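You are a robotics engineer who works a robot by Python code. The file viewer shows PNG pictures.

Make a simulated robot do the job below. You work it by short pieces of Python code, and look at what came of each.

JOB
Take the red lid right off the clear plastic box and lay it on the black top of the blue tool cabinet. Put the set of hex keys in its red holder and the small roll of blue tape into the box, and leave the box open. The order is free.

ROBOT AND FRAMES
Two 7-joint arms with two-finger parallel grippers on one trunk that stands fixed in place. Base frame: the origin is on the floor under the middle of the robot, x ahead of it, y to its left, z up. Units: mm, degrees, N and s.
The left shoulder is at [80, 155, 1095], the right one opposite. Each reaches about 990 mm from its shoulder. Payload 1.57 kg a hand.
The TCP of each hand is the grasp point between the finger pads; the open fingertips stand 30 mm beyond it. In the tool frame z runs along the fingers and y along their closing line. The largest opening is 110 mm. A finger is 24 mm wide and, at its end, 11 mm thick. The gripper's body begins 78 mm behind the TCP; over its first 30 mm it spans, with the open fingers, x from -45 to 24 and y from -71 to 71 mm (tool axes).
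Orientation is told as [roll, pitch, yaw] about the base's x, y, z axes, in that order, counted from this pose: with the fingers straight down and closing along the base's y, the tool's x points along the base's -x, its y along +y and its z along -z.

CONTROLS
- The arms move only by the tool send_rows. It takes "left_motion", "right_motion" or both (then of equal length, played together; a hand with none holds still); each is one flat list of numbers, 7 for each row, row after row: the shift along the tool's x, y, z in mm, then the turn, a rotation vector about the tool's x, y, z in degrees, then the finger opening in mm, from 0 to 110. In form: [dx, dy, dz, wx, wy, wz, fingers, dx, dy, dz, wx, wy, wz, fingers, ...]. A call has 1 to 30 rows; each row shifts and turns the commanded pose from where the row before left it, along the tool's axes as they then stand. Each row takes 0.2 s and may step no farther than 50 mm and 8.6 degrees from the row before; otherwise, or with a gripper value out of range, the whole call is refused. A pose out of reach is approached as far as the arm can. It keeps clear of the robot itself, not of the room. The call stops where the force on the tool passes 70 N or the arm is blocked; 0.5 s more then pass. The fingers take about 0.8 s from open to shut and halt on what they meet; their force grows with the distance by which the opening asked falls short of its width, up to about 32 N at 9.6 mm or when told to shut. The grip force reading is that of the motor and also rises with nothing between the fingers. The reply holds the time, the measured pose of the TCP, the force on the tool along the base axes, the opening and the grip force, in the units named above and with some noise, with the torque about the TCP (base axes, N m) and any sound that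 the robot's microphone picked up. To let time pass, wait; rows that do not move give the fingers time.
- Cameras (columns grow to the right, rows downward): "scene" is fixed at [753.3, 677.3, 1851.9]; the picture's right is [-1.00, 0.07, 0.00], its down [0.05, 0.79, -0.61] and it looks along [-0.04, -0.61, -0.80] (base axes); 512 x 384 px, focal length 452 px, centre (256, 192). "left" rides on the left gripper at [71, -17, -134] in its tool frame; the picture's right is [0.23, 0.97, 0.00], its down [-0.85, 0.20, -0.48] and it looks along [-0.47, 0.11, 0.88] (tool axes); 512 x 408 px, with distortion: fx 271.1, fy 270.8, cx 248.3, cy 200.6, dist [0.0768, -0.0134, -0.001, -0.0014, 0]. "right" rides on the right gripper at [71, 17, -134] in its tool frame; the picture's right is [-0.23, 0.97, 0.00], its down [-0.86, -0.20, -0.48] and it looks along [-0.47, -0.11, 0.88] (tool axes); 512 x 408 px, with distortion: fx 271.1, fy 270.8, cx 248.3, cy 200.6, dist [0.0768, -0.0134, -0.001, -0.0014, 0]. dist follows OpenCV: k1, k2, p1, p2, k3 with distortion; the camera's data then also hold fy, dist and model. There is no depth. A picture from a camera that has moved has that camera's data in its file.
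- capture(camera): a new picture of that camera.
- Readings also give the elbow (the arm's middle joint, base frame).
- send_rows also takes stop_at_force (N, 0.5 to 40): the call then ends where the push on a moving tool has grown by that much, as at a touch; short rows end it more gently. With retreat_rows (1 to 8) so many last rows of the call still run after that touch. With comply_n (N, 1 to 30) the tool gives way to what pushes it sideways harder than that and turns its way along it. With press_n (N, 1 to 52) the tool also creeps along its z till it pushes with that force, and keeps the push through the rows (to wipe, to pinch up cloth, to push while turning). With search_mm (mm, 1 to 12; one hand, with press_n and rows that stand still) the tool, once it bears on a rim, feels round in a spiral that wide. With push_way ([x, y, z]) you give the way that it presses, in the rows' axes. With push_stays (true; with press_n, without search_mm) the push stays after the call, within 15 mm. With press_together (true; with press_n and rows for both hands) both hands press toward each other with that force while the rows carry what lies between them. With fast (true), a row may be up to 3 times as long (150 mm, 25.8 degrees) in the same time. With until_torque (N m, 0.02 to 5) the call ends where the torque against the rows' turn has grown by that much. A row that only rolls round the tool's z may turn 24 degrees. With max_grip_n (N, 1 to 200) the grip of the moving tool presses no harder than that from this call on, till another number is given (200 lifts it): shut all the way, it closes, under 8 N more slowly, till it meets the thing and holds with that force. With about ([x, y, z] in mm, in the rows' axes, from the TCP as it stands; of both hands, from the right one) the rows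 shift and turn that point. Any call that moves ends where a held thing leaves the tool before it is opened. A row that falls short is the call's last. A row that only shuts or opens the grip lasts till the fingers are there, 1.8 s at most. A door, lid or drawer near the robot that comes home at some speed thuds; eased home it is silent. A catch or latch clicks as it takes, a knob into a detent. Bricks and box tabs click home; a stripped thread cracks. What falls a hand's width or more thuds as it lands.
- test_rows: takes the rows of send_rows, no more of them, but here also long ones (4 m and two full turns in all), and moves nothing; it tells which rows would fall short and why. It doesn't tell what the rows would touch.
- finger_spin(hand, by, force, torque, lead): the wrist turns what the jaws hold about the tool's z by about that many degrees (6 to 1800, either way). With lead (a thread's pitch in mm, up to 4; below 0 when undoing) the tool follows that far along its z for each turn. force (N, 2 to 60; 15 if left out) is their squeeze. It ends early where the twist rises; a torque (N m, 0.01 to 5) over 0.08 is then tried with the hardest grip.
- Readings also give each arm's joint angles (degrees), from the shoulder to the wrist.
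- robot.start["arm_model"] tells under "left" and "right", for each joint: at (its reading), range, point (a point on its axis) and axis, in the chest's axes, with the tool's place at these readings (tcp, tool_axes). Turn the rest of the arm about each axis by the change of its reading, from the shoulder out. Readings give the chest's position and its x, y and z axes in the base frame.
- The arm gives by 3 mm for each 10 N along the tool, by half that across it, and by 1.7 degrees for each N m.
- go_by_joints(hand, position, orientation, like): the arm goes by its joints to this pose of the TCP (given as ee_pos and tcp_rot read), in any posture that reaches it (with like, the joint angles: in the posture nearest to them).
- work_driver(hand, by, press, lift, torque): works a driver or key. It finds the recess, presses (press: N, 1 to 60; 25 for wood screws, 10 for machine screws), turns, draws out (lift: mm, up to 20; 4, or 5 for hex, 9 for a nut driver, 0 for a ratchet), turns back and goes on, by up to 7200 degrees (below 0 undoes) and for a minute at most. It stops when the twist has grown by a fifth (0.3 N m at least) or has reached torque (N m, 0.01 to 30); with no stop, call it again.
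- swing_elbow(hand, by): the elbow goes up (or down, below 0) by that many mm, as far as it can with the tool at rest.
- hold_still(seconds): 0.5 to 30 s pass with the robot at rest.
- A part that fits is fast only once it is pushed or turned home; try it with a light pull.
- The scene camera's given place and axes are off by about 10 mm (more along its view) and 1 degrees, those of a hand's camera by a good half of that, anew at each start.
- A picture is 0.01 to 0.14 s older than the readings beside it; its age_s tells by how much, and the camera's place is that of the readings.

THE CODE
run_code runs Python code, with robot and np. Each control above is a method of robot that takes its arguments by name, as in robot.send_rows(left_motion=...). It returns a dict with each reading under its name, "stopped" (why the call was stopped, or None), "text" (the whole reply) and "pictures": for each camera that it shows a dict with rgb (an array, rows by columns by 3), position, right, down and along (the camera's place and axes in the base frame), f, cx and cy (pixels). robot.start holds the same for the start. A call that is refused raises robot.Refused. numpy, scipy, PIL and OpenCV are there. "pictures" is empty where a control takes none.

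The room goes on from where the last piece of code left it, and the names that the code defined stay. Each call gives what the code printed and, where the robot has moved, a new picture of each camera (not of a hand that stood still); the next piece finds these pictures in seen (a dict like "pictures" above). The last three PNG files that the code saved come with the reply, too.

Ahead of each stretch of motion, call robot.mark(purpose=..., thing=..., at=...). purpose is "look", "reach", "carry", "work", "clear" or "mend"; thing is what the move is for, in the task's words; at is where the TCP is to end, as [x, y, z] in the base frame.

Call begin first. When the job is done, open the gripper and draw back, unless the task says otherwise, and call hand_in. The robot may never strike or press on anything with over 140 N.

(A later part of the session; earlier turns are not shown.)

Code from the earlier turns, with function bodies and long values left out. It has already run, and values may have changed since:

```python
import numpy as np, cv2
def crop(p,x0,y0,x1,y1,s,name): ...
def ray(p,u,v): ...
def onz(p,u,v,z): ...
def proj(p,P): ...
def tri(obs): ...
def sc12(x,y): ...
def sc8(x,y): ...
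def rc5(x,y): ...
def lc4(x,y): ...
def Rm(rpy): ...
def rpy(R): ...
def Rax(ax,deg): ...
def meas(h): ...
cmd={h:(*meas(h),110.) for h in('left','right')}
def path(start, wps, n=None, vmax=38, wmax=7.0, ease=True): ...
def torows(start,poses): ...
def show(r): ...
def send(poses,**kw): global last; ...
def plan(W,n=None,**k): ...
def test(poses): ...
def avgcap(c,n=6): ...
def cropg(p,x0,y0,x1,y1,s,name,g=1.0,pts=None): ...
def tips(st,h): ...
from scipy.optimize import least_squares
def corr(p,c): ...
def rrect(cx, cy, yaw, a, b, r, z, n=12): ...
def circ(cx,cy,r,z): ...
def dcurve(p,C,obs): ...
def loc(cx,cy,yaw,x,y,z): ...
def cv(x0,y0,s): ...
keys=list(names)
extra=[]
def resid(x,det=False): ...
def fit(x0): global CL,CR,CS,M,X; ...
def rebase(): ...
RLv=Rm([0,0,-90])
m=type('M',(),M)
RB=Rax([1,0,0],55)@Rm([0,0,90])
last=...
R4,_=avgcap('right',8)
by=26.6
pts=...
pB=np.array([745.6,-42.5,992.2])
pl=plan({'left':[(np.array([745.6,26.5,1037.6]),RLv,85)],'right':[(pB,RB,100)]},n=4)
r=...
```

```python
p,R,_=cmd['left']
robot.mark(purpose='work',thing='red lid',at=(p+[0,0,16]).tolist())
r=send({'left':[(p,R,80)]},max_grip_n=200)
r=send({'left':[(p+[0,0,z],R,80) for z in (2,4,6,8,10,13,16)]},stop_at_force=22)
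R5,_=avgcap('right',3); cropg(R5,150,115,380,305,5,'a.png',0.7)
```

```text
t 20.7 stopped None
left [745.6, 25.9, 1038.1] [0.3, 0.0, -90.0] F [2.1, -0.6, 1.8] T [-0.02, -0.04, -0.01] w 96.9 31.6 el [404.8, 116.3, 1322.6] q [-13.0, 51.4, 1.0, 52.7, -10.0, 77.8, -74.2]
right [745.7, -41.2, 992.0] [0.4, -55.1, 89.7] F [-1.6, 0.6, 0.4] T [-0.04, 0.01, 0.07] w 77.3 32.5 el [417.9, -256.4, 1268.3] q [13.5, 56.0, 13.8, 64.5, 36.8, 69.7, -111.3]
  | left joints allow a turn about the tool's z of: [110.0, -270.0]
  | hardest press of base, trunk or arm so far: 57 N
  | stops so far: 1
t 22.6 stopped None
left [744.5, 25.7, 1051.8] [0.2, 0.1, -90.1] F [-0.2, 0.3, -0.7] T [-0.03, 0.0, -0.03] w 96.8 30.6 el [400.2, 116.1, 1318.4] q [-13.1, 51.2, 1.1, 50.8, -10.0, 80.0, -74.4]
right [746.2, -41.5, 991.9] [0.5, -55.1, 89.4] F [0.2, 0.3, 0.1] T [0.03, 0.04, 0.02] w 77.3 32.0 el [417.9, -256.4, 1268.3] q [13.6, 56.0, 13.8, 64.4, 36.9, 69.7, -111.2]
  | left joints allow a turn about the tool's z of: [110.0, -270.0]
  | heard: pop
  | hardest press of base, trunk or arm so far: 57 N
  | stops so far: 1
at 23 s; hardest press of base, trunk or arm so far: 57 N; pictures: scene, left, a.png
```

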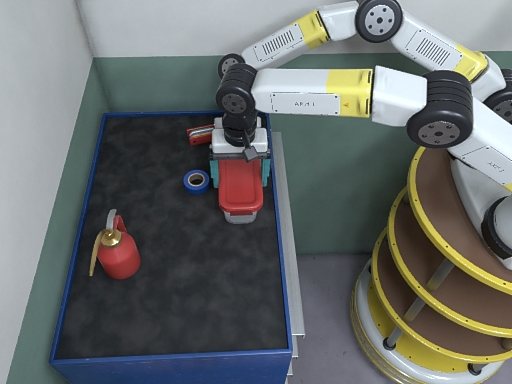

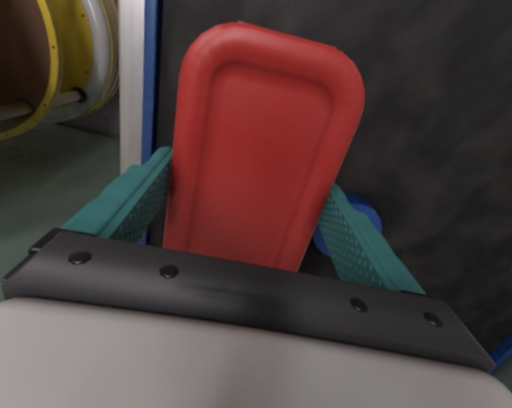

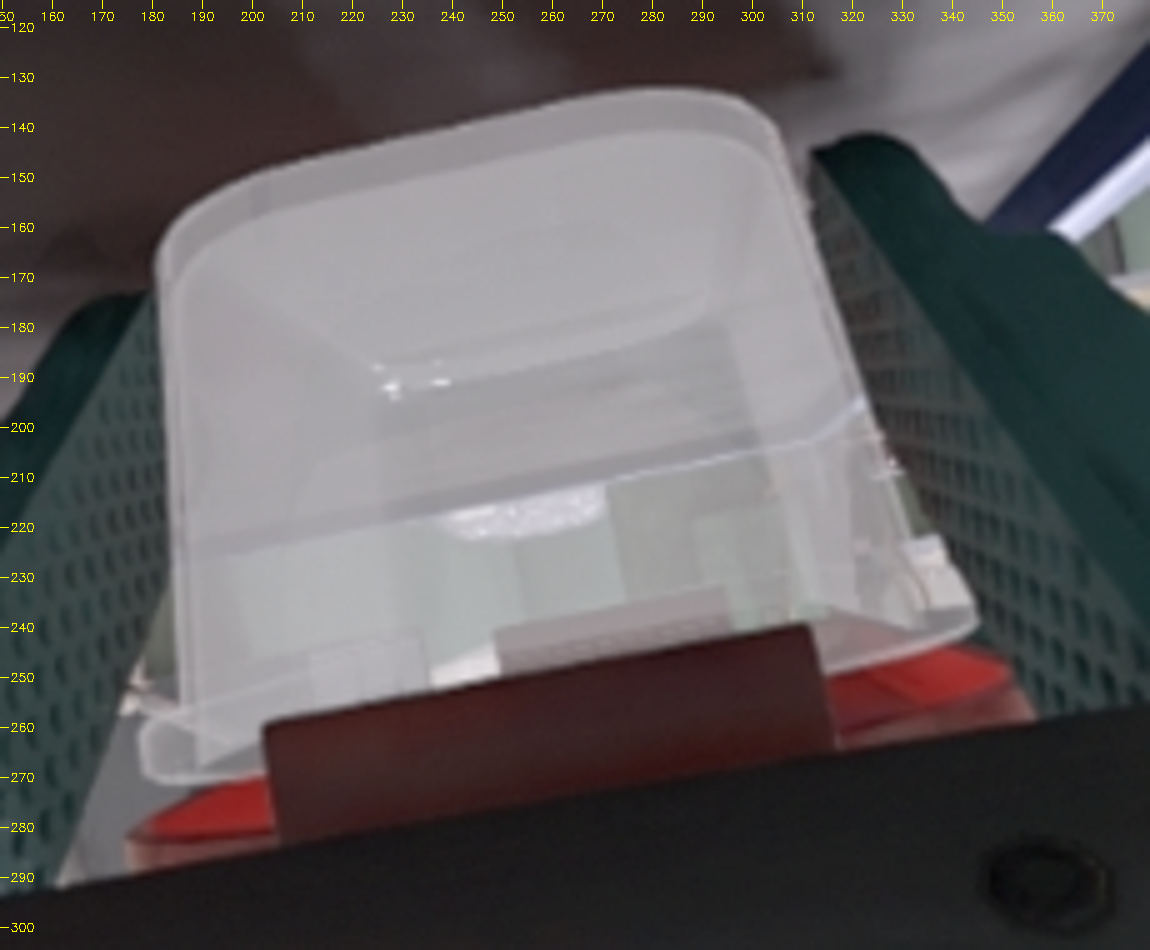

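```python
rebase()
robot.mark(purpose='carry',thing='red lid',at=[752,240,995])
pl=plan({'left':[(np.array([745,30,1076.]),RLv,80),(np.array([749,130,1088.]),RLv,80),(np.array([752,228,1062.]),RLv,80),(np.array([752,240,1006.]),RLv,80)]},vmax=32)
print(len(pl['left']),[p[0].round().tolist() for p in pl['left']])
r=send(pl)
if not r['stopped']:
    rebase(); p,R,g=cmd['left']
    r=send({'left':[(np.array([p[0],p[1],z]),RLv,80) for z in np.linspace(p[2],990,7)[1:]]},stop_at_force=3)
```

```text
13 [[745.0, 26.0, 1058.0], [745.0, 29.0, 1074.0], [746.0, 42.0, 1081.0], [747.0, 70.0, 1085.0], [748.0, 103.0, 1087.0], [749.0, 133.0, 1088.0], [750.0, 164.0, 1085.0], [751.0, 195.0, 1078.0], [752.0, 220.0, 1069.0], [752.0, 231.0, 1056.0], [752.0, 238.0, 1031.0], [752.0, 240.0, 1013.0], [752.0, 240.0, 1006.0]]
t 26.3 stopped None
left [751.9, 238.4, 1004.6] [0.2, 0.0, -90.1] F [-0.3, 0.2, -0.7] T [-0.01, -0.02, -0.01] w 96.8 30.9 el [403.6, 219.4, 1310.6] q [5.5, 49.6, 1.2, 56.2, -10.4, 73.4, -92.0]
right [745.3, -40.1, 992.1] [0.5, -55.0, 89.6] F [0.8, 0.2, -0.1] T [0.03, 0.04, 0.03] w 77.3 31.5 el [417.9, -256.4, 1268.3] q [13.5, 56.0, 13.8, 64.3, 36.8, 69.7, -111.2]
  | left joints allow a turn about the tool's z of: [90.0, -290.0]
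  | hardest press of base, trunk or arm so far: 57 N
  | stops so far: 1
t 28.1 stopped stopped in row 6 (left hand): the force on the tool changed by as much as was asked; the commanded pose now lies on the row's line, as far along as the tool got
left [753.3, 240.2, 997.4] [-0.4, 0.4, -89.6] F [0.1, 0.5, 0.1] T [-0.01, 0.01, -0.02] w 96.8 31.2 el [403.6, 220.2, 1307.7] q [5.4, 50.3, 0.9, 56.0, -10.6, 73.3, -91.4]
right [745.4, -40.0, 992.1] [0.5, -55.0, 89.6] F [-0.3, -0.4, 0.0] T [-0.01, 0.02, 0.01] w 77.3 32.3 el [417.9, -256.4, 1268.3] q [13.5, 56.0, 13.8, 64.3, 36.8, 69.7, -111.2]
  | left joints allow a turn about the tool's z of: [90.0, -290.0]
  | hardest press of base, trunk or arm so far: 57 N
  | stops so far: 1
  | stopped in row 6 (left hand): the force on the tool changed by as much as was asked; the commanded pose now lies on the row's line, as far along as the tool got
at 28 s; hardest press of base, trunk or arm so far: 57 N; pictures: scene, left
```

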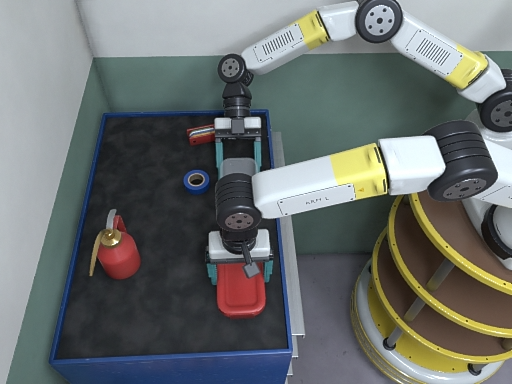

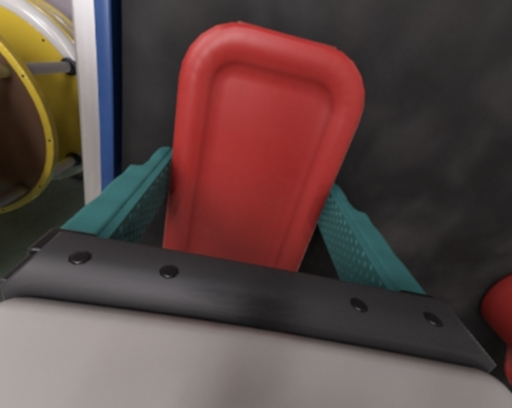

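```python
def handpts(p,R,g,h='right'):
    P=[]
    for s in(-1,1):
        for z in np.arange(30,-79,-6):
            t=11 if z>-8 else 18
            for x in(-12,0,12):
                for y in(g/2,g/2+t): P.append((x,s*y,z))
    for z in(-78,-108,-130):
        for x in np.linspace(-45,24,4):
            for y in np.linspace(-71,71,8): P.append((x,y,z))
    cy=17 if h=='right' else -17
    for dx in(-18,22):
        for dy in(-20,20):
            for dz in(-22,25): P.append((71+dx,cy+dy,-134+dz))
    return p+np.array(P,float)@R.T
def sd_rr(P,cx,cy,yaw,a,b,r):
    c,s=np.cos(np.radians(yaw)),np.sin(np.radians(yaw));d=P[:,:2]-[cx,cy]
    q=np.abs(np.c_[c*d[:,0]+s*d[:,1],-s*d[:,0]+c*d[:,1]])-np.c_[b-r+0*d[:,0],a-r+0*d[:,0]]
    return np.linalg.norm(np.maximum(q,0),axis=1)+np.minimum(q.max(1),0)-r
def prism(d2,P,zt):
    dz=P[:,2]-zt; return float(np.min(np.where((d2>0)&(dz>0),np.hypot(d2,dz),np.maximum(d2,dz))))
BOX=[745.7,27.0,0.]
def clear(poses,h='right',hollow=False):
    for p,R,g in poses:
        P=handpts(p,R,g,h); k=np.clip((P[:,2]-960)/62,0,1); fl=np.where(P[:,2]>1012,3,0)
        d=sd_rr(P,*BOX,71.7+8*k+fl,36.6+8*k+fl,26)
        if hollow: d=np.maximum(d,-(sd_rr(P,*BOX,71.7+8*k,36.6+8*k,26)+2.5))
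        w=p-243*R[:,2]
        print(p.round(),rpy(R).round(),round(g),'box %.0f tape %.0f keys %.0f mat %.0f | hand ymin %.0f wrist y %.0f reach %.0f'%(prism(d,P,1024),prism(np.hypot(P[:,0]-m.px,P[:,1]-m.py)-m.pr,P,m.pz),prism(sd_rr(P,m.hx,m.hy,m.hyaw,m.hw,m.hl,2),P,990),P[:,2].min()-960,P[:,1].min(),w[1],np.linalg.norm(w-[80,-155 if h=='right' else 155,1095])))
rebase()
RT=Rm([0,-20,5]); tipT=np.array([m.px,m.py,973.])+4.8*RT[:,2]; pT=tipT-30*RT[:,2]
pr,Rr,_=cmd['right']; pl_,Rl,_=cmd['left']
Wr=[(np.array([746,-55,1055.]),Rax([1,0,0],45)@Rm([0,0,90]),106),(np.array([785,-42,1088.]),Rm([0,-28,48]),98),(pT+[-4,0,52],RT,88)]
Wl=[(pl_+[0,0,45],RLv,110),(np.array([690,255,1120.]),RLv,110),(np.array([590,270,1160.]),RLv,110)]
cmd['right']=(pr,Rr,106); cmd['left']=(pl_,Rl,110)
pl=plan({'right':Wr,'left':Wl},vmax=30,wmax=7)
clear(pl['right']); test(pl); print(pT)
```

```text
[745. -41. 996.] [  0. -54.  90.] 106 box 10 tape 9 keys 22 mat 9 | hand ymin -222 wrist y -239 reach 673
[ 745.  -44. 1009.] [  0. -53.  90.] 106 box 6 tape 10 keys 25 mat 21 | hand ymin -225 wrist y -237 reach 674
[ 746.  -50. 1029.] [  0. -50.  90.] 106 box 5 tape 24 keys 45 mat 41 | hand ymin -229 wrist y -235 reach 677
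[ 746.  -55. 1051.] [  0. -46.  90.] 106 box 7 tape 44 keys 74 mat 61 | hand ymin -231 wrist y -230 reach 681
[ 747.  -55. 1061.] [  0. -43.  89.] 106 box 10 tape 53 keys 91 mat 71 | hand ymin -229 wrist y -220 reach 683
[ 750.  -54. 1069.] [  0. -40.  85.] 105 box 14 tape 60 keys 107 mat 78 | hand ymin -225 wrist y -209 reach 681
[ 755.  -52. 1075.] [  1. -37.  80.] 104 box 20 tape 66 keys 119 mat 83 | hand ymin -218 wrist y -196 reach 676
[ 762.  -50. 1080.] [  1. -34.  72.] 103 box 25 tape 71 keys 116 mat 88 | hand ymin -208 wrist y -181 reach 670
[ 769.  -48. 1084.] [  1. -32.  65.] 101 box 29 tape 76 keys 112 mat 92 | hand ymin -195 wrist y -164 reach 665
[ 776.  -45. 1087.] [  0. -30.  57.] 100 box 31 tape 79 keys 108 mat 95 | hand ymin -179 wrist y -147 reach 663
[ 783.  -43. 1088.] [  0. -28.  50.] 98 box 32 tape 81 keys 105 mat 96 | hand ymin -164 wrist y -131 reach 662
[ 790.  -40. 1087.] [ -0. -27.  44.] 97 box 31 tape 80 keys 102 mat 95 | hand ymin -149 wrist y -117 reach 664
[ 797.  -38. 1085.] [ -0. -26.  37.] 96 box 29 tape 78 keys 99 mat 93 | hand ymin -142 wrist y -103 reach 667
[ 804.  -35. 1081.] [  0. -25.  31.] 94 box 25 tape 74 keys 95 mat 89 | hand ymin -136 wrist y -88 reach 672
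[ 812.  -33. 1075.] [  0. -24.  25.] 93 box 19 tape 68 keys 92 mat 83 | hand ymin -128 wrist y -74 reach 679
[ 820.  -30. 1068.] [  0. -23.  18.] 91 box 15 tape 60 keys 88 mat 76 | hand ymin -120 wrist y -59 reach 688
[ 828.  -28. 1060.] [  0. -21.  12.] 90 box 22 tape 52 keys 85 mat 68 | hand ymin -112 wrist y -47 reach 697
[ 833.  -26. 1054.] [  0. -21.   8.] 89 box 28 tape 46 keys 84 mat 62 | hand ymin -106 wrist y -38 reach 704
[ 836.  -25. 1050.] [  0. -20.   6.] 88 box 32 tape 42 keys 83 mat 58 | hand ymin -102 wrist y -33 reach 708
[ 837.  -24. 1049.] [ -0. -20.   5.] 88 box 34 tape 40 keys 83 mat 56 | hand ymin -101 wrist y -31 reach 710
every row is in reach
[841.44016512 -24.18629732 996.68025404]
at 28 s; hardest press of base, trunk or arm so far: 57 N; pictures: scene
```

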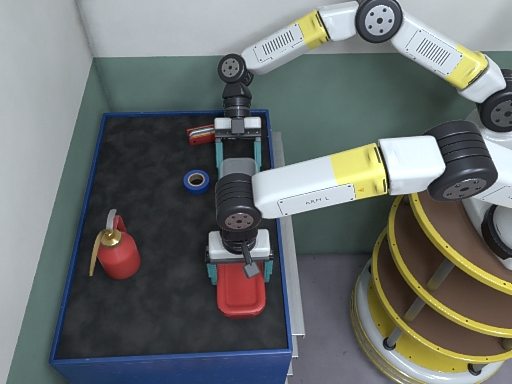

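```python
robot.mark(purpose='clear',thing='red lid and clear plastic box',at=pl_.tolist())
r=send({'left':[(pl_,Rl,110)],'right':[(pr,Rr,106)]})
if r['left_width']>106 and r['right_width']>102:
    robot.mark(purpose='reach',thing='small roll of blue tape',at=pT.tolist())
    r=send(pl)
else: print('not open yet')
```

```text
t 28.8 stopped None
left [753.3, 239.9, 997.0] [-0.5, -0.2, -89.5] F [-0.4, 0.2, 0.2] T [0.02, 0.0, 0.03] w 109.8 0.1 el [403.5, 221.8, 1308.9] q [5.7, 50.4, 1.2, 55.8, -10.3, 73.5, -91.6]
right [745.8, -40.0, 992.3] [0.6, -55.0, 89.5] F [0.1, 0.4, -0.7] T [0.02, 0.01, -0.02] w 106.1 0.0 el [417.9, -256.4, 1268.3] q [13.5, 56.1, 13.7, 64.2, 36.8, 69.8, -111.0]
  | left joints allow a turn about the tool's z of: [90.0, -290.0]
  | right joints allow a turn about the tool's z of: [290.0, -100.0]
  | hardest press of base, trunk or arm so far: 57 N
  | stops so far: 1
t 34.0 stopped None
left [589.2, 271.6, 1158.4] [0.0, -0.3, -90.0] F [-0.3, 0.3, 0.5] T [0.04, -0.02, -0.02] w 109.8 0.0 el [236.6, 236.8, 1445.1] q [9.0, 18.3, 1.9, 83.9, -9.7, 76.7, -95.1]
right [836.8, -24.6, 1047.2] [-0.1, -19.9, 4.8] F [-0.2, 0.3, -0.2] T [0.01, 0.02, 0.03] w 88.3 0.0 el [401.4, -63.8, 1302.5] q [-23.7, 56.0, -28.4, 49.0, 14.7, 59.8, -1.0]
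  | left joints allow a turn about the tool's z of: [80.0, -310.0]
  | right joints allow a turn about the tool's z of: [190.0, -190.0]
  | hardest press of base, trunk or arm so far: 57 N
  | stops so far: 1
at 34 s; hardest press of base, trunk or arm so far: 57 N; pictures: scene, right, left
```

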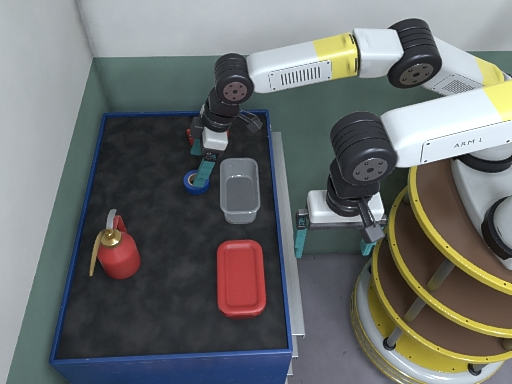

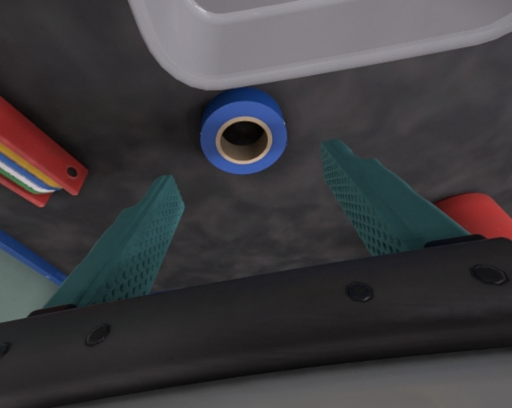

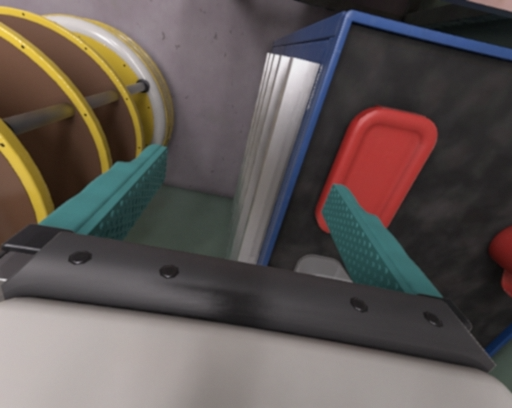

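```python
R6,_=avgcap('right',6); S6,_=avgcap('scene',8); st6=dict(last)
r6=corr(R6,CR); s6=corr(S6,CS)
H=lambda x,y,z:loc(m.hx,m.hy,m.hyaw,x,y,z)
hp=np.array([H(a*m.hl,b*m.hw,z) for a in(-1,1) for b in(-1,1) for z in(m.zt,m.hz)]+[H(m.rv,m.hw,m.rz)])
rim=rrect(*BOX,82,47,28,1023)
cropg(r6,0,0,512,230,2,'a.png',0.8,np.vstack([circ(m.px,m.py,m.pr,m.pz)[::3],hp,rim[::2]]))
cropg(r6,185,75,305,185,8,'b.png',0.8,np.vstack([circ(m.px,m.py,m.pr,m.pz)[::3],circ(m.px,m.py,m.pr,m.zt)[::3]]))
cropg(s6,205,148,275,232,12,'c.png',0.8,np.vstack([rim[::2],rrect(*BOX,m.ba,m.bb,m.br,m.zt+1)[::2]]))
```

```text
at 34 s; hardest press of base, trunk or arm so far: 57 N; pictures: a.png, b.png, c.png
```

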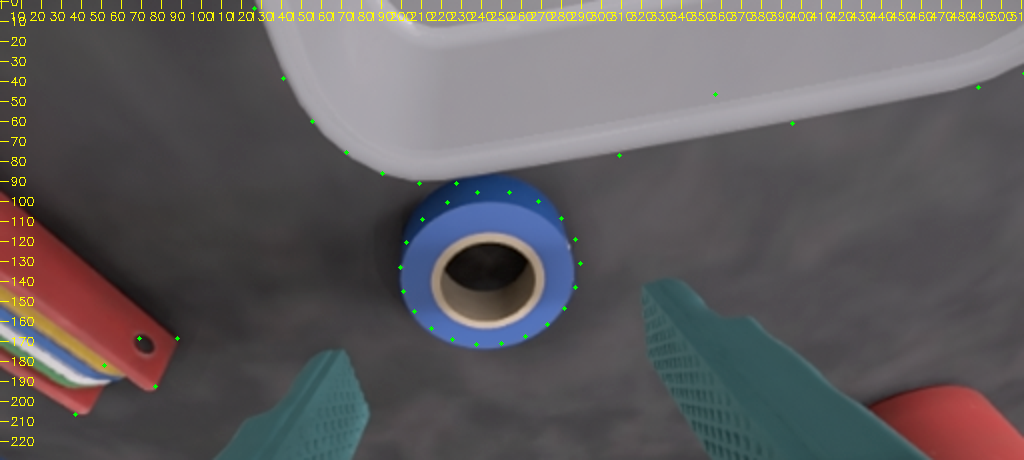

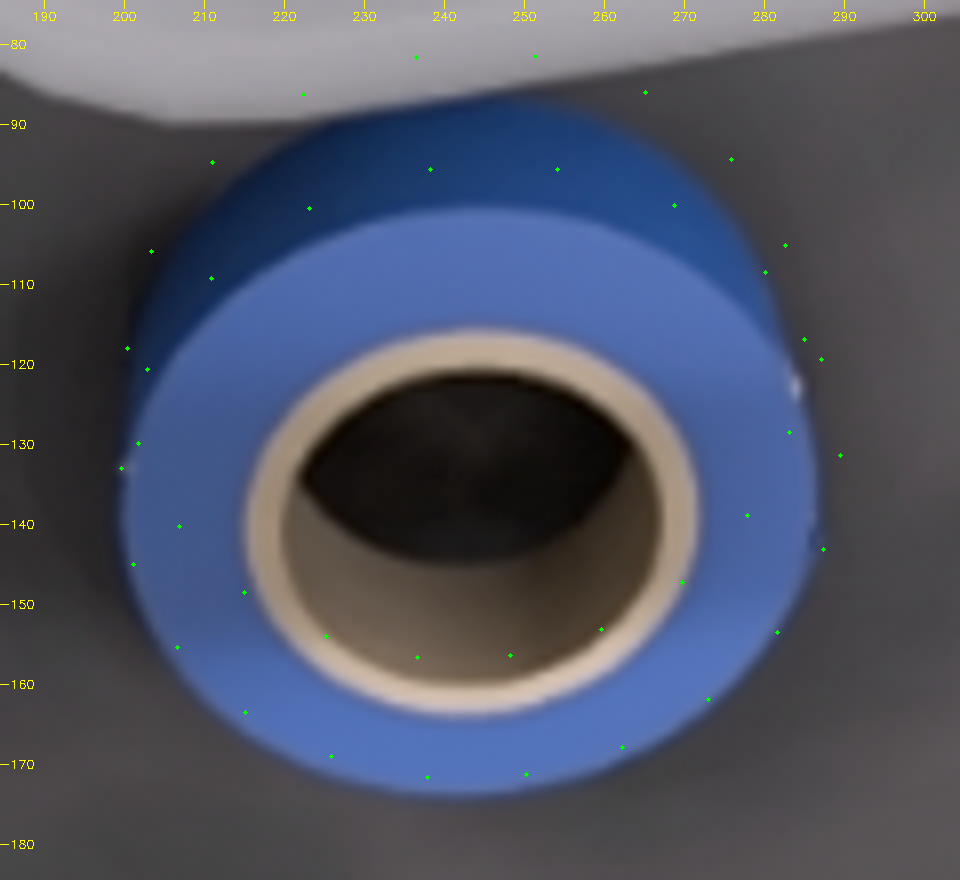

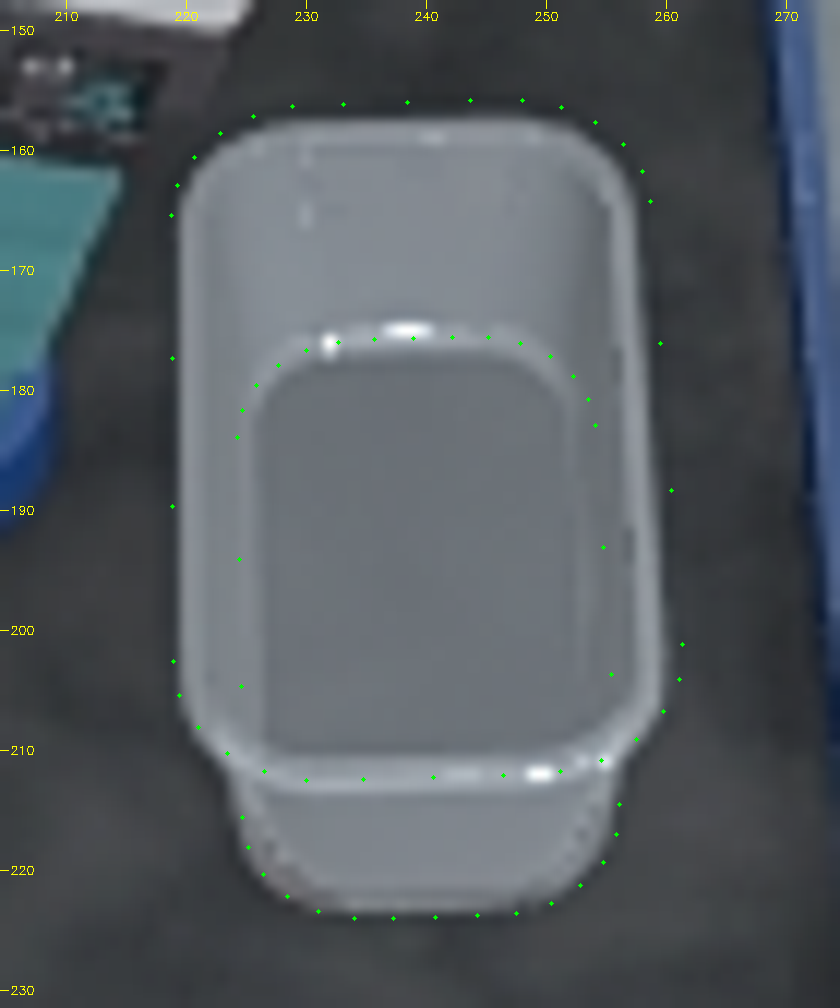

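```python
new=dict(ox=746,oy=27,oyaw=0,oa=80,ob=45,orr=26,oz=1020)
for k,v in new.items():
    if k not in keys: keys.append(k); X=np.r_[X,v]
t8=cv(185,75,8);a2=cv(0,0,2);c12=cv(205,148,12)
def ex1(m,cs,cl,cr,pt,cu,res):
    r=corr(R6,cr);s=corr(S6,cs)
    cu('6T',r,circ(m.px,m.py,m.pr,m.pz),t8((122,510),(470,207),(817,500),(465,798),(230,285),(720,285),(215,705),(730,690)))
    cu('6Ti',r,circ(m.px,m.py,m.pri,m.pz),t8((244,525),(475,328),(698,515),(465,716)))
    cu('6Tb',r,circ(m.px,m.py,m.pr,m.zt),t8((520,98),(640,137),(270,160)))
    H=lambda x,y,z:loc(m.hx,m.hy,m.hyaw,x,y,z)
    pt('6H',r,[H(m.hl,m.hw,m.zt),H(m.hl,m.hw,m.hz),H(m.hl,-m.hw,m.hz),H(m.rv,m.hw,m.rz)],a2((178,343),(153,393),(89,417),(144,343)),.6)
    rim=rrect(m.ox,m.oy,m.oyaw,m.oa,m.ob,m.orr,m.oz)
    cu('6rim',r,rim,a2((262,15),(305,105),(345,152),(420,180),(600,152),(780,120),(950,91),(1010,68)),.5)
    cu('6srim',s,rim,c12((400,118),(215,158),(600,150),(179,250),(179,450),(179,670),(638,220),(652,450),(664,660),(430,793),(225,765),(630,755)),2)
    cu('6sbb',s,rrect(m.ox,m.oy,m.oyaw,m.ba,m.bb,m.br,m.zt+1),c12((420,915),(280,885),(570,880)),2)
extra[:]=[ex1]; fit(X); m=type('M',(),M)
```

```text
[-1.2  2.2 10.4 -0.2  0.2 -0.9] [ 0.9 -0.5 -6.9  0.2 -0.4  0.1] [-2.1  1.2 11.8  0.1  0.5  0.1]
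{'bx': '746.2±0.4', 'by': '16.8±0.4', 'byaw': '-0.1±0.2', 'la': '84.9±0.9', 'lb': '49.5±0.4', 'lr': '29.8±2.0', 'lzt': '1025.6±0.9', 'lzb': '1011.2±0.9', 'tw': '24.6±0.3', 'tzt': '1022.9±1.0', 'tzb': '1001.6±1.0', 'ba': '72.2±0.9', 'bb': '37.2±1.1', 'br': '25.6±2.7', 'zt': '959.9±0.9', 'px': '851.6±0.4', 'py': '-25.0±0.4', 'pr': '31.6±0.3', 'pz': '978.7±0.8', 'pri': '20.8±0.4', 'hx': '824.7±0.7', 'hy': '-184.1±1.1', 'hyaw': '13.6±0.7', 'hl': '52.7±0.6', 'hw': '16.3±1.0', 'hz': '987.7±1.3', 'rv': '40.4±0.9', 'rz': '972.5±1.4', 'c1x': '656.1±2.9', 'c1y': '-279.1±2.9', 'c2x': '660.0±3.2', 'c2y': '398.4±3.0', 'cz': '966.9±4.2', 'sx': '26.4±1.8', 'sz': '-90.2±1.8', 'sa': '24.1±1.1', 'sb': '43.5±1.9', 'fx': '12.0±0.4', 'fz': '29.6±0.8', 'ox': '747.1±0.6', 'oy': '26.1±0.9', 'oyaw': '-0.5±0.5', 'oa': '82.4±0.8', 'ob': '45.7±0.5', 'orr': '26.5±1.9', 'oz': '1017.9±1.4'}
{'prior': 0.5, 'rtip': 1.4, 'ltip': 0.9, 'rtip0': 0.9, 'ltip0': 0.8, 'stip': 0.6, 'rscr': 0.9, 'lscr': 0.3, 'rtab': 0.2, 'ltab': 0.4, 'stab': 0.3, 'rtop': 0.4, 'rbot': 0.3, 'ltop': 0.4, 'lbot': 0.2, 'stop': 0.3, 'sbot': 0.5, 'rbb': 0.2, 'lbb': 0.3, 'sbb': 0.4, 'r0bb': 0.7, 'l0bb': 0.3, 'r0bot': 0.2, 'l0bot': 0.7, 'sT': 0.6, 'sTb': 1.0, 'sTi': 0.2, 'lT': 0.5, 'lTb': 0.3, 'lTi': 0.4, 'rT': 0.4, 'rTb': 0.6, 'sH': 0.4, 'rH': 0.4, 'lH': 0.3, 'l0H': 0.7, 'r0H': 0.4, 'c1s': 0.2, 'c1r': 0.1, 'c2s': 0.1, 'c2l': 0.1, '6T': 0.4, '6Ti': 0.3, '6Tb': 0.7, '6H': 0.6, '6rim': 0.3, '6srim': 0.3, '6sbb': 0.6}
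at 34 s; hardest press of base, trunk or arm so far: 57 N; pictures: none, as the robot has not moved
```

```python
rebase()
BOX=[746.7,26.2,-0.3]
tipT=np.array([m.px,m.py,973.])+4.8*RT[:,2]; pT=tipT-30*RT[:,2]
pl=plan({'right':[(pT,RT,80)]},n=5)
clear(pl['right'])
r=send(pl)
print(pT)
if not r['stopped']:
    r=send({'right':[(pT,RT,45)]},max_grip_n=14)
```

```text
[ 838.  -25. 1041.] [ -0. -20.   5.] 87 box 30 tape 33 keys 83 mat 49 | hand ymin -101 wrist y -31 reach 708
[ 839.  -25. 1028.] [ -0. -20.   5.] 85 box 27 tape 21 keys 81 mat 36 | hand ymin -101 wrist y -32 reach 706
[ 841.  -25. 1016.] [ -0. -20.   5.] 83 box 24 tape 12 keys 81 mat 23 | hand ymin -102 wrist y -32 reach 705
[ 842.  -26. 1003.] [ -0. -20.   5.] 81 box 21 tape 9 keys 80 mat 11 | hand ymin -102 wrist y -33 reach 704
[843. -26. 997.] [  0. -20.   5.] 80 box 20 tape 8 keys 78 mat 4 | hand ymin -102 wrist y -33 reach 703
t 35.4 stopped None
left [588.7, 271.9, 1158.6] [0.0, -0.3, -90.0] F [0.4, 0.7, -0.3] T [0.02, 0.04, 0.02] w 109.8 0.1 el [240.4, 235.4, 1444.4] q [9.0, 18.5, 1.9, 83.7, -9.7, 76.7, -95.1]
right [842.3, -25.6, 1008.7] [-1.6, -20.4, 5.3] F [-3.2, 1.0, 19.8] T [-0.85, 0.05, -0.15] w 79.9 0.1 el [409.7, -56.2, 1287.1] q [-24.3, 58.7, -29.9, 51.1, 15.8, 55.1, -1.6]
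  | right joints allow a turn about the tool's z of: [190.0, -190.0]
  | hardest press of base, trunk or arm so far: 57 N
  | stops so far: 1
[843.02320854 -25.70629516 996.68025404]
t 37.6 stopped None
left [588.9, 271.8, 1158.8] [0.0, -0.3, -90.0] F [-0.2, 0.2, -1.1] T [0.04, -0.03, -0.01] w 109.8 0.0 el [240.4, 235.4, 1444.4] q [9.0, 18.5, 1.9, 83.7, -9.7, 76.8, -95.1]
right [844.9, -26.4, 1010.3] [-1.2, -20.7, 5.7] F [0.2, -0.3, 20.5] T [-0.55, -0.04, -0.07] w 45.2 0.0 el [413.7, -59.2, 1288.6] q [-23.8, 58.5, -29.4, 51.1, 15.9, 54.9, -2.5]
  | right joints allow a turn about the tool's z of: [190.0, -190.0]
  | hardest press of base, trunk or arm so far: 57 N
  | stops so far: 1
at 38 s; hardest press of base, trunk or arm so far: 57 N; pictures: scene, right
```

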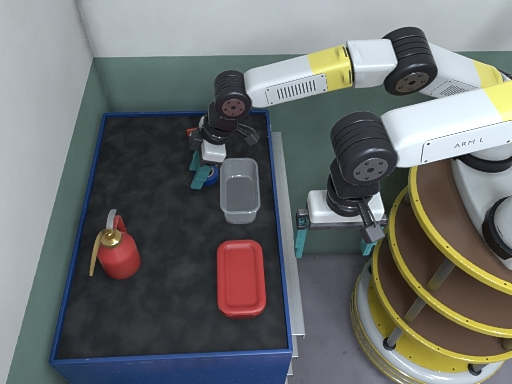

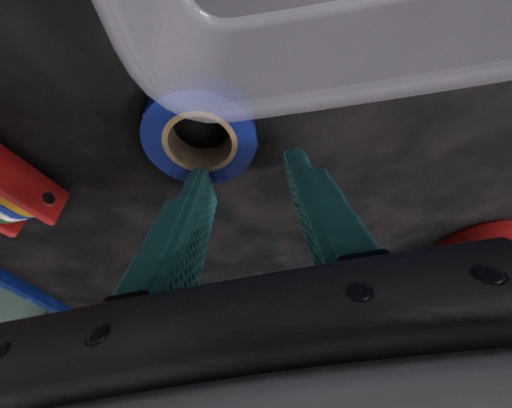

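```python
R7,_=avgcap('right',4); S7,_=avgcap('scene',6); st7=dict(last)
def tapefit(p,z=None,guess=None):
    z=z or m.pz
    a=p['rgb'].astype(float)
    # cardboard core: tan ring on top
    msk=(a[...,0]>120)&(a[...,0]-a[...,2]>18)&(a[...,0]-a[...,1]<45)&(a[...,1]>100)
    vs,us=np.nonzero(msk)
    P=np.array([onz(p,u,v,z)[:2] for u,v in zip(us,vs)])
    P=P[np.linalg.norm(P-guess,axis=1)<35]
    f=least_squares(lambda c:np.linalg.norm(P-c,axis=1)-19,np.array(guess,float),loss='cauchy',f_scale=1.5)
    return f.x,len(P)
r7=corr(R7,CR)
print('before',tapefit(corr(R6,CR),guess=[851,-25]))
g=onz(r7,199,141,m.pz); print(g)
c,n=tapefit(r7,guess=g[:2]); print(c,n)
rim=rrect(*BOX,m.oa,m.ob,m.orr,m.oz)
H=lambda x,y,z:loc(m.hx,m.hy,m.hyaw,x,y,z)
hp=np.array([H(a*m.hl,b*m.hw,z) for a in(-1,1) for b in(-1,1) for z in(m.zt,m.hz)]+[H(m.rv,m.hw,m.rz)])
pts=np.vstack([circ(*c,m.pr,m.pz)[::3],rim[::2],hp])
cropg(r7,0,0,360,260,3,'a.png',0.8,pts)
cropg(corr(S7,CS),175,110,275,232,8,'b.png',0.8,pts)
```

```text
before (array([851.46817309, -25.11663965]), 453)
[826.33150882 -51.64932706 978.72534954]
[828.92724625 -51.77321062] 270
at 38 s; hardest press of base, trunk or arm so far: 57 N; pictures: a.png, b.png
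```

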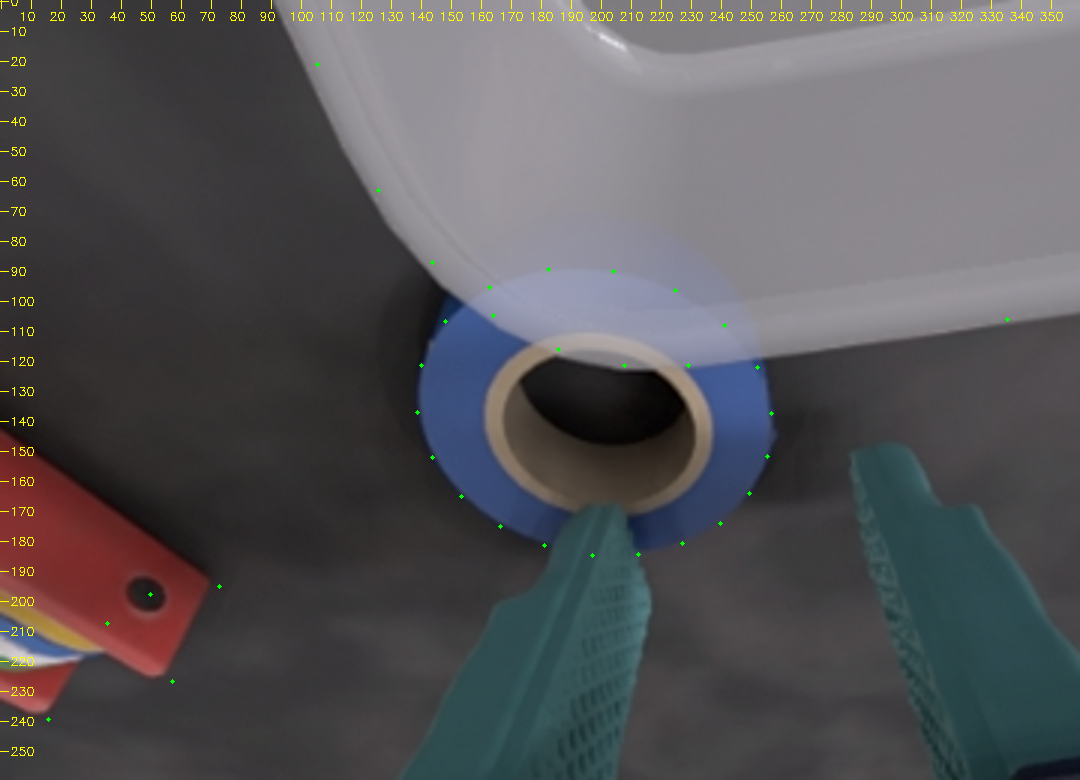

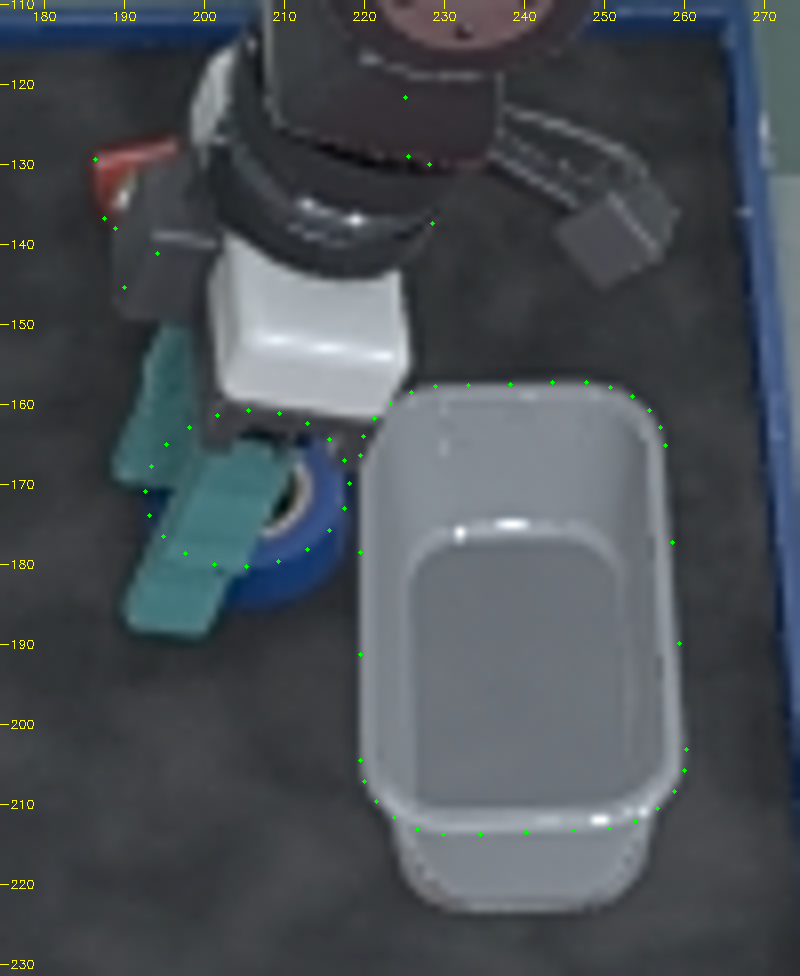

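```python
tc=np.array([828.3,-51.8])
RT2=Rm([0,-12,-4])
def tapegrasp(tc,R): return np.array([*tc,973.])+5.5*R[:,2]-30*R[:,2]
pT2=tapegrasp(tc,RT2)
robot.mark(purpose='mend',thing='small roll of blue tape',at=pT2.tolist())
p,R,g=cmd['right']
pl=plan({'right':[(p+[0,0,27],R,45),(np.array([834,-39,1034.]),Rm([0,-16,0]),70),(pT2+[0,0,30],RT2,84)]},vmax=14,wmax=4)
m.px,m.py=tc
clear(pl['right']); clear([(pT2,RT2,84)])
r=send(pl)
R8,_=avgcap('right',3); r8_=corr(R8,CR)
c,n=tapefit(r8_,guess=tc); print(c,n)
cropg(r8_,100,20,400,240,3,'a.png',0.8,circ(*c,m.pr,m.pz)[::3])
```

```text
[ 843.  -26. 1001.] [  0. -20.   5.] 45 box 23 tape -10 keys 96 mat 9 | hand ymin -102 wrist y -33 reach 704
[ 843.  -26. 1012.] [  0. -20.   5.] 45 box 27 tape 1 keys 99 mat 20 | hand ymin -102 wrist y -33 reach 706
[ 843.  -26. 1022.] [  0. -20.   5.] 45 box 30 tape 10 keys 99 mat 29 | hand ymin -102 wrist y -33 reach 708
[ 841.  -28. 1029.] [  0. -19.   4.] 50 box 31 tape 17 keys 95 mat 36 | hand ymin -104 wrist y -34 reach 711
[ 836.  -36. 1033.] [  0. -17.   1.] 66 box 30 tape 23 keys 80 mat 41 | hand ymin -108 wrist y -37 reach 716
[ 831.  -43. 1033.] [  0. -15.  -1.] 76 box 27 tape 22 keys 69 mat 41 | hand ymin -115 wrist y -42 reach 720
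[ 825.  -49. 1029.] [  0. -13.  -3.] 82 box 22 tape 20 keys 61 mat 37 | hand ymin -122 wrist y -46 reach 721
[ 823.  -51. 1027.] [  0. -12.  -4.] 84 box 20 tape 20 keys 58 mat 35 | hand ymin -124 wrist y -48 reach 721
[823. -51. 997.] [  0. -12.  -4.] 84 box 14 tape 10 keys 57 mat 5 | hand ymin -124 wrist y -48 reach 715
t 40.1 stopped None
left [589.1, 271.7, 1158.7] [0.0, -0.3, -90.0] F [-0.6, -0.9, 0.1] T [0.02, -0.04, 0.01] w 109.8 0.1 el [234.4, 235.0, 1447.6] q [9.0, 18.3, 1.9, 83.9, -9.7, 76.7, -95.1]
right [822.4, -51.6, 1026.6] [-0.2, -12.3, -3.8] F [-0.6, 0.0, -1.0] T [-0.04, 0.0, -0.03] w 86.6 0.1 el [419.9, -71.1, 1280.5] q [-21.6, 59.6, -30.9, 43.6, 15.9, 69.4, 6.1]
  | right joints allow a turn about the tool's z of: [180.0, -190.0]
  | hardest press of base, trunk or arm so far: 57 N
  | stops so far: 1
[826.82562118 -50.45276255] 446
at 40 s; hardest press of base, trunk or arm so far: 57 N; pictures: scene, right, a.png
```

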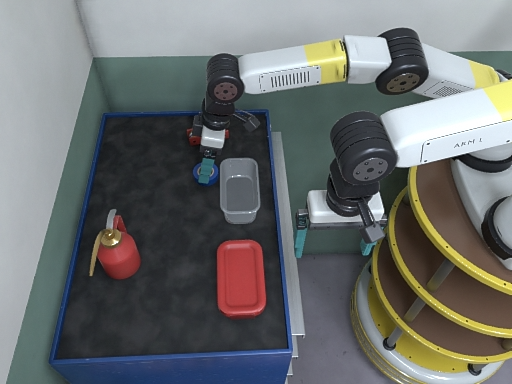

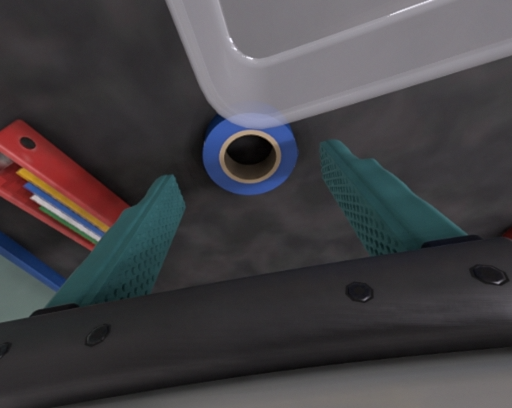

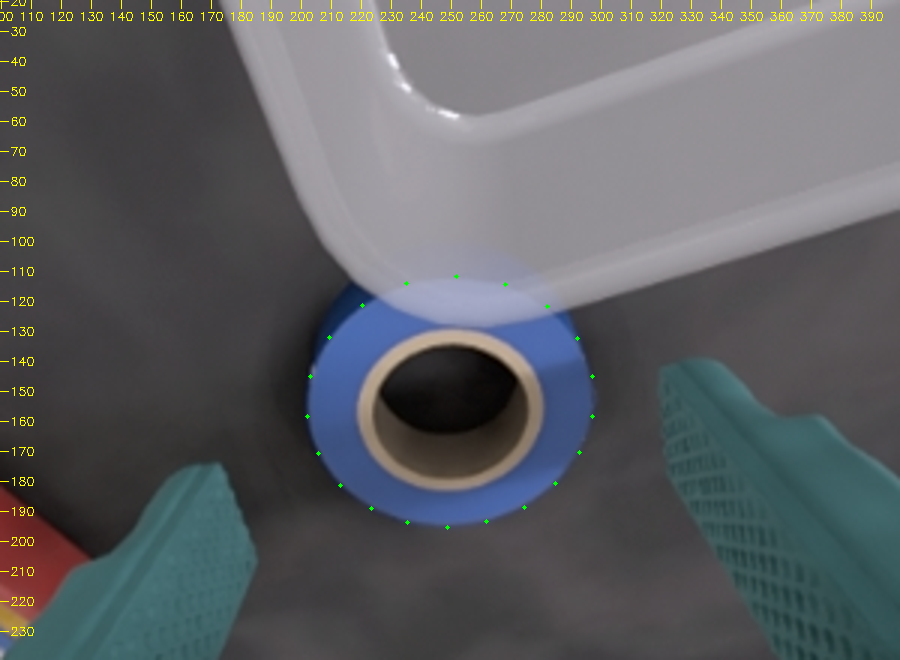

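```python
rebase()
tc=c.copy(); pT2=tapegrasp(tc,RT2)
robot.mark(purpose='reach',thing='small roll of blue tape',at=pT2.tolist())
r=send(plan({'right':[(pT2,RT2,84)]},n=3),stop_at_force=6)
R9,_=avgcap('right',2); c,n=tapefit(corr(R9,CR),guess=tc); print(c,n)
if not r['stopped'] and np.linalg.norm(c-tc)<5:
    r=send({'right':[(pT2,RT2,45)]},max_grip_n=14)
```

```text
t 41.9 stopped None
left [589.1, 271.7, 1158.7] [0.0, -0.3, -90.0] F [-0.7, 0.0, -0.1] T [-0.02, -0.02, -0.01] w 109.8 0.2 el [234.4, 235.0, 1447.6] q [9.0, 18.2, 1.9, 83.9, -9.7, 76.7, -95.1]
right [822.8, -49.2, 998.0] [0.1, -11.6, -3.9] F [-0.7, -0.2, -0.3] T [0.01, 0.0, -0.02] w 83.5 0.1 el [423.2, -70.9, 1273.7] q [-21.3, 60.9, -30.1, 45.8, 16.2, 66.6, 5.9]
  | right joints allow a turn about the tool's z of: [180.0, -190.0]
  | hardest press of base, trunk or arm so far: 57 N
  | stops so far: 1
[828.94118119 -51.24375283] 244
t 43.9 stopped None
left [589.1, 271.7, 1158.7] [0.0, -0.3, -90.0] F [-0.1, -0.6, 0.4] T [-0.01, 0.01, 0.0] w 109.8 0.0 el [234.4, 235.0, 1447.6] q [9.0, 18.2, 1.9, 83.9, -9.7, 76.7, -95.1]
right [822.7, -49.3, 998.0] [0.0, -11.8, -4.0] F [-0.4, -0.2, -0.9] T [-0.02, 0.01, -0.02] w 60.7 12.2 el [423.1, -70.7, 1271.5] q [-21.5, 60.8, -30.2, 46.1, 16.0, 66.3, 6.0]
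  | right joints allow a turn about the tool's z of: [180.0, -190.0]
  | hardest press of base, trunk or arm so far: 57 N
  | stops so far: 1
at 44 s; hardest press of base, trunk or arm so far: 57 N; pictures: scene, right
```

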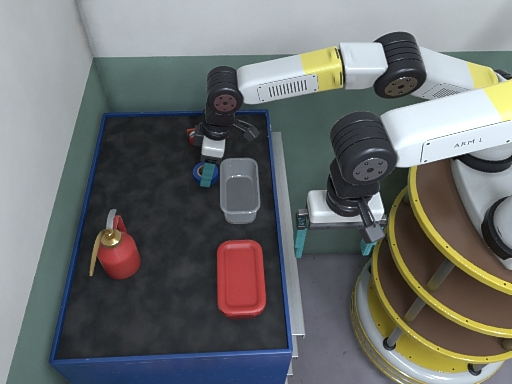

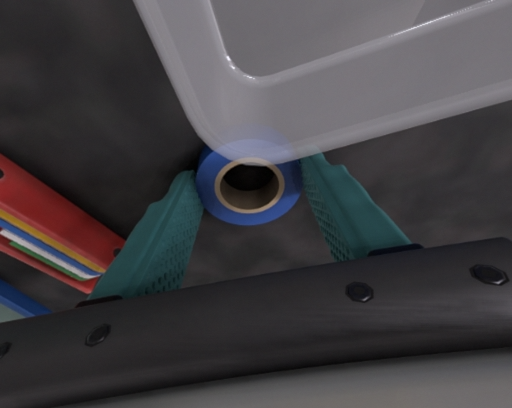

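```python
rebase(); p,R,g=cmd['right']
RT3=Rm([0,-11.8,0])
pin=np.array([BOX[0]-4.6,BOX[1],1001.])
robot.mark(purpose='carry',thing='small roll of blue tape',at=pin.tolist())
pl=plan({'right':[(p+[4,-2,52],R,45),(np.array([808,-34,1082.]),Rm([0,-11.8,-3]),45),(np.array([754,16,1082.]),RT3,45),(pin+[0,0,62],RT3,45)]},vmax=26)
clear(pl['right'],hollow=True)
r=send(pl)
R10,_=avgcap('right',3); r10=corr(R10,CR); st10=dict(last)
zt=m.pz+last['right_ee_pos'][2]-998.0
c,n=tapefit(r10,z=zt,guess=BOX[:2]); print(c,n)
cropg(r10,0,0,512,300,2,'a.png',0.8,np.vstack([circ(*c,m.pr,zt)[::3],rrect(*BOX,m.oa,m.ob,m.orr,m.oz)[::2],rrect(*BOX,m.ba-2,m.bb-2,m.br,963)[::2]]))
```

```text
[ 824.  -50. 1003.] [ -0. -12.  -4.] 45 box 15 tape -7 keys 77 mat 12 | hand ymin -123 wrist y -46 reach 718
[ 826.  -51. 1019.] [ -0. -12.  -4.] 45 box 20 tape 9 keys 76 mat 27 | hand ymin -124 wrist y -47 reach 723
[ 827.  -51. 1040.] [ -0. -12.  -4.] 45 box 25 tape 30 keys 78 mat 48 | hand ymin -124 wrist y -48 reach 729
[ 825.  -49. 1061.] [  0. -12.  -4.] 45 box 27 tape 50 keys 89 mat 69 | hand ymin -122 wrist y -46 reach 732
[ 813.  -39. 1080.] [ -0. -12.  -3.] 45 box 28 tape 69 keys 110 mat 88 | hand ymin -111 wrist y -36 reach 728
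[ 799.  -26. 1082.] [  0. -12.  -2.] 45 box 26 tape 72 keys 124 mat 90 | hand ymin -98 wrist y -24 reach 719
[ 782.  -10. 1082.] [  0. -12.  -1.] 45 box 27 tape 75 keys 142 mat 90 | hand ymin -82 wrist y -9 reach 706
[ 765.    6. 1082.] [  0. -12.  -0.] 45 box 32 tape 79 keys 160 mat 90 | hand ymin -65 wrist y 6 reach 693
[ 751.   18. 1081.] [  0. -12.  -0.] 45 box 36 tape 84 keys 173 mat 89 | hand ymin -53 wrist y 18 reach 683
[ 744.   24. 1068.] [  0. -12.  -0.] 45 box 32 tape 78 keys 176 mat 76 | hand ymin -47 wrist y 24 reach 674
[ 742.   26. 1063.] [  0. -12.  -0.] 45 box 31 tape 76 keys 177 mat 71 | hand ymin -45 wrist y 26 reach 671
t 46.5 stopped None
left [589.1, 271.9, 1158.6] [0.0, -0.3, -90.0] F [-0.8, -0.1, 0.1] T [-0.02, -0.01, 0.0] w 109.8 0.0 el [234.4, 235.0, 1447.6] q [9.0, 18.3, 1.9, 83.9, -9.7, 76.7, -95.1]
right [743.2, 24.5, 1062.8] [-0.1, -12.0, -0.3] F [-0.4, -0.2, -1.2] T [-0.01, -0.01, 0.0] w 60.7 11.9 el [347.3, -32.3, 1355.8] q [-35.7, 47.9, -33.1, 64.6, 13.7, 63.0, 8.2]
  | right joints allow a turn about the tool's z of: [180.0, -200.0]
  | hardest press of base, trunk or arm so far: 57 N
  | stops so far: 1
[747.93029305  24.78979118] 339
at 47 s; hardest press of base, trunk or arm so far: 57 N; pictures: scene, right, a.png
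```

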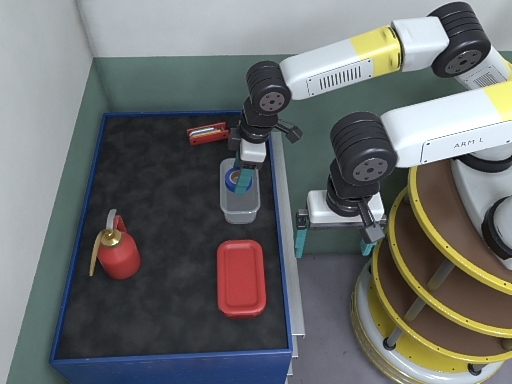

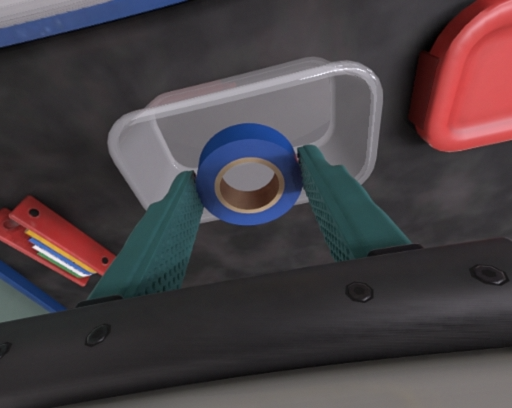

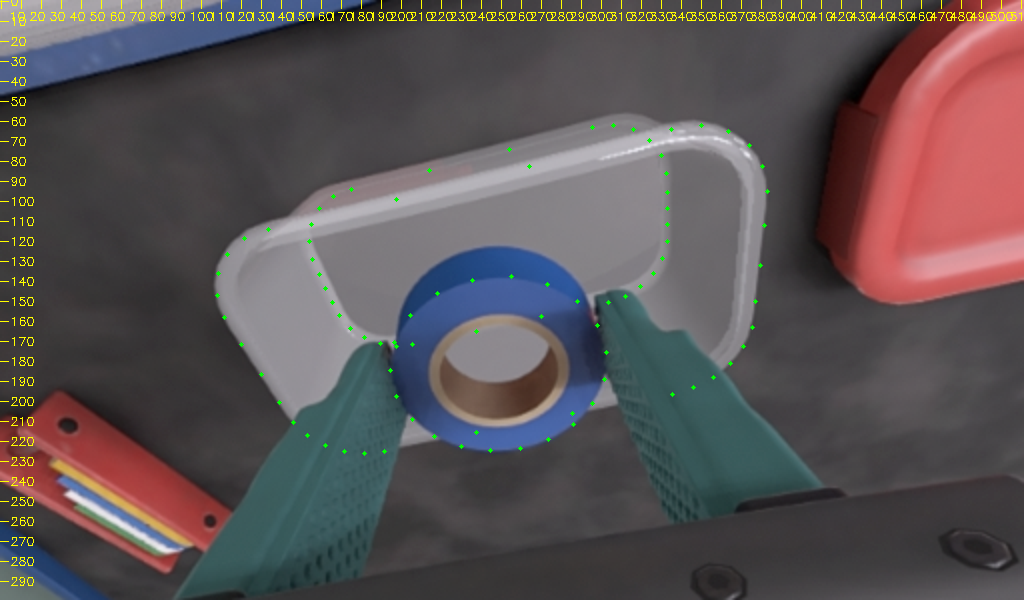

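```python
rebase(); p,R,g=cmd['right']
xy=np.array([741.5,25.8])
r=send({'right':[(np.r_[xy,z],RT3,45) for z in (1054,1040,1026,1016)]})
if not r['stopped'] and abs(r['right_wrist_force'][2])<4:
    rebase()
    r=send({'right':[(np.r_[xy,z],RT3,45) for z in np.linspace(cmd['right'][0][2],996,6)[1:]]},stop_at_force=3)
```

```text
t 47.8 stopped None
left [589.1, 271.9, 1158.6] [0.0, -0.3, -90.0] F [0.3, 1.4, -0.4] T [0.01, 0.02, 0.0] w 109.8 0.1 el [234.4, 235.0, 1447.6] q [9.0, 18.3, 1.9, 83.9, -9.7, 76.7, -95.1]
right [739.2, 28.7, 1015.3] [0.3, -11.8, 0.2] F [-0.5, 0.3, -0.8] T [-0.01, 0.01, -0.01] w 60.7 12.1 el [349.6, -27.4, 1349.1] q [-35.3, 49.4, -31.6, 69.7, 14.4, 56.5, 7.2]
  | right joints allow a turn about the tool's z of: [190.0, -210.0]
  | hardest press of base, trunk or arm so far: 57 N
  | stops so far: 1
t 49.4 stopped stopped in row 5 (right hand): the force on the tool changed by as much as was asked; the commanded pose now lies on the row's line, as far along as the tool got
left [589.2, 271.9, 1158.6] [0.0, -0.3, -90.0] F [-0.5, 0.1, -0.9] T [-0.01, 0.01, 0.0] w 109.8 0.0 el [234.4, 235.0, 1447.6] q [9.0, 18.3, 1.9, 83.9, -9.7, 76.7, -95.1]
right [743.8, 23.6, 1003.1] [0.1, -11.7, -0.1] F [0.5, -0.8, 0.2] T [0.03, -0.05, -0.01] w 60.7 12.6 el [356.4, -24.7, 1339.8] q [-34.6, 50.6, -31.3, 69.7, 14.5, 55.4, 7.2]
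  | right joints allow a turn about the tool's z of: [190.0, -210.0]
  | hardest press of base, trunk or arm so far: 57 N
  | stops so far: 1
  | stopped in row 5 (right hand): the force on the tool changed by as much as was asked; the commanded pose now lies on the row's line, as far along as the tool got
at 49 s; hardest press of base, trunk or arm so far: 57 N; pictures: scene, right
```

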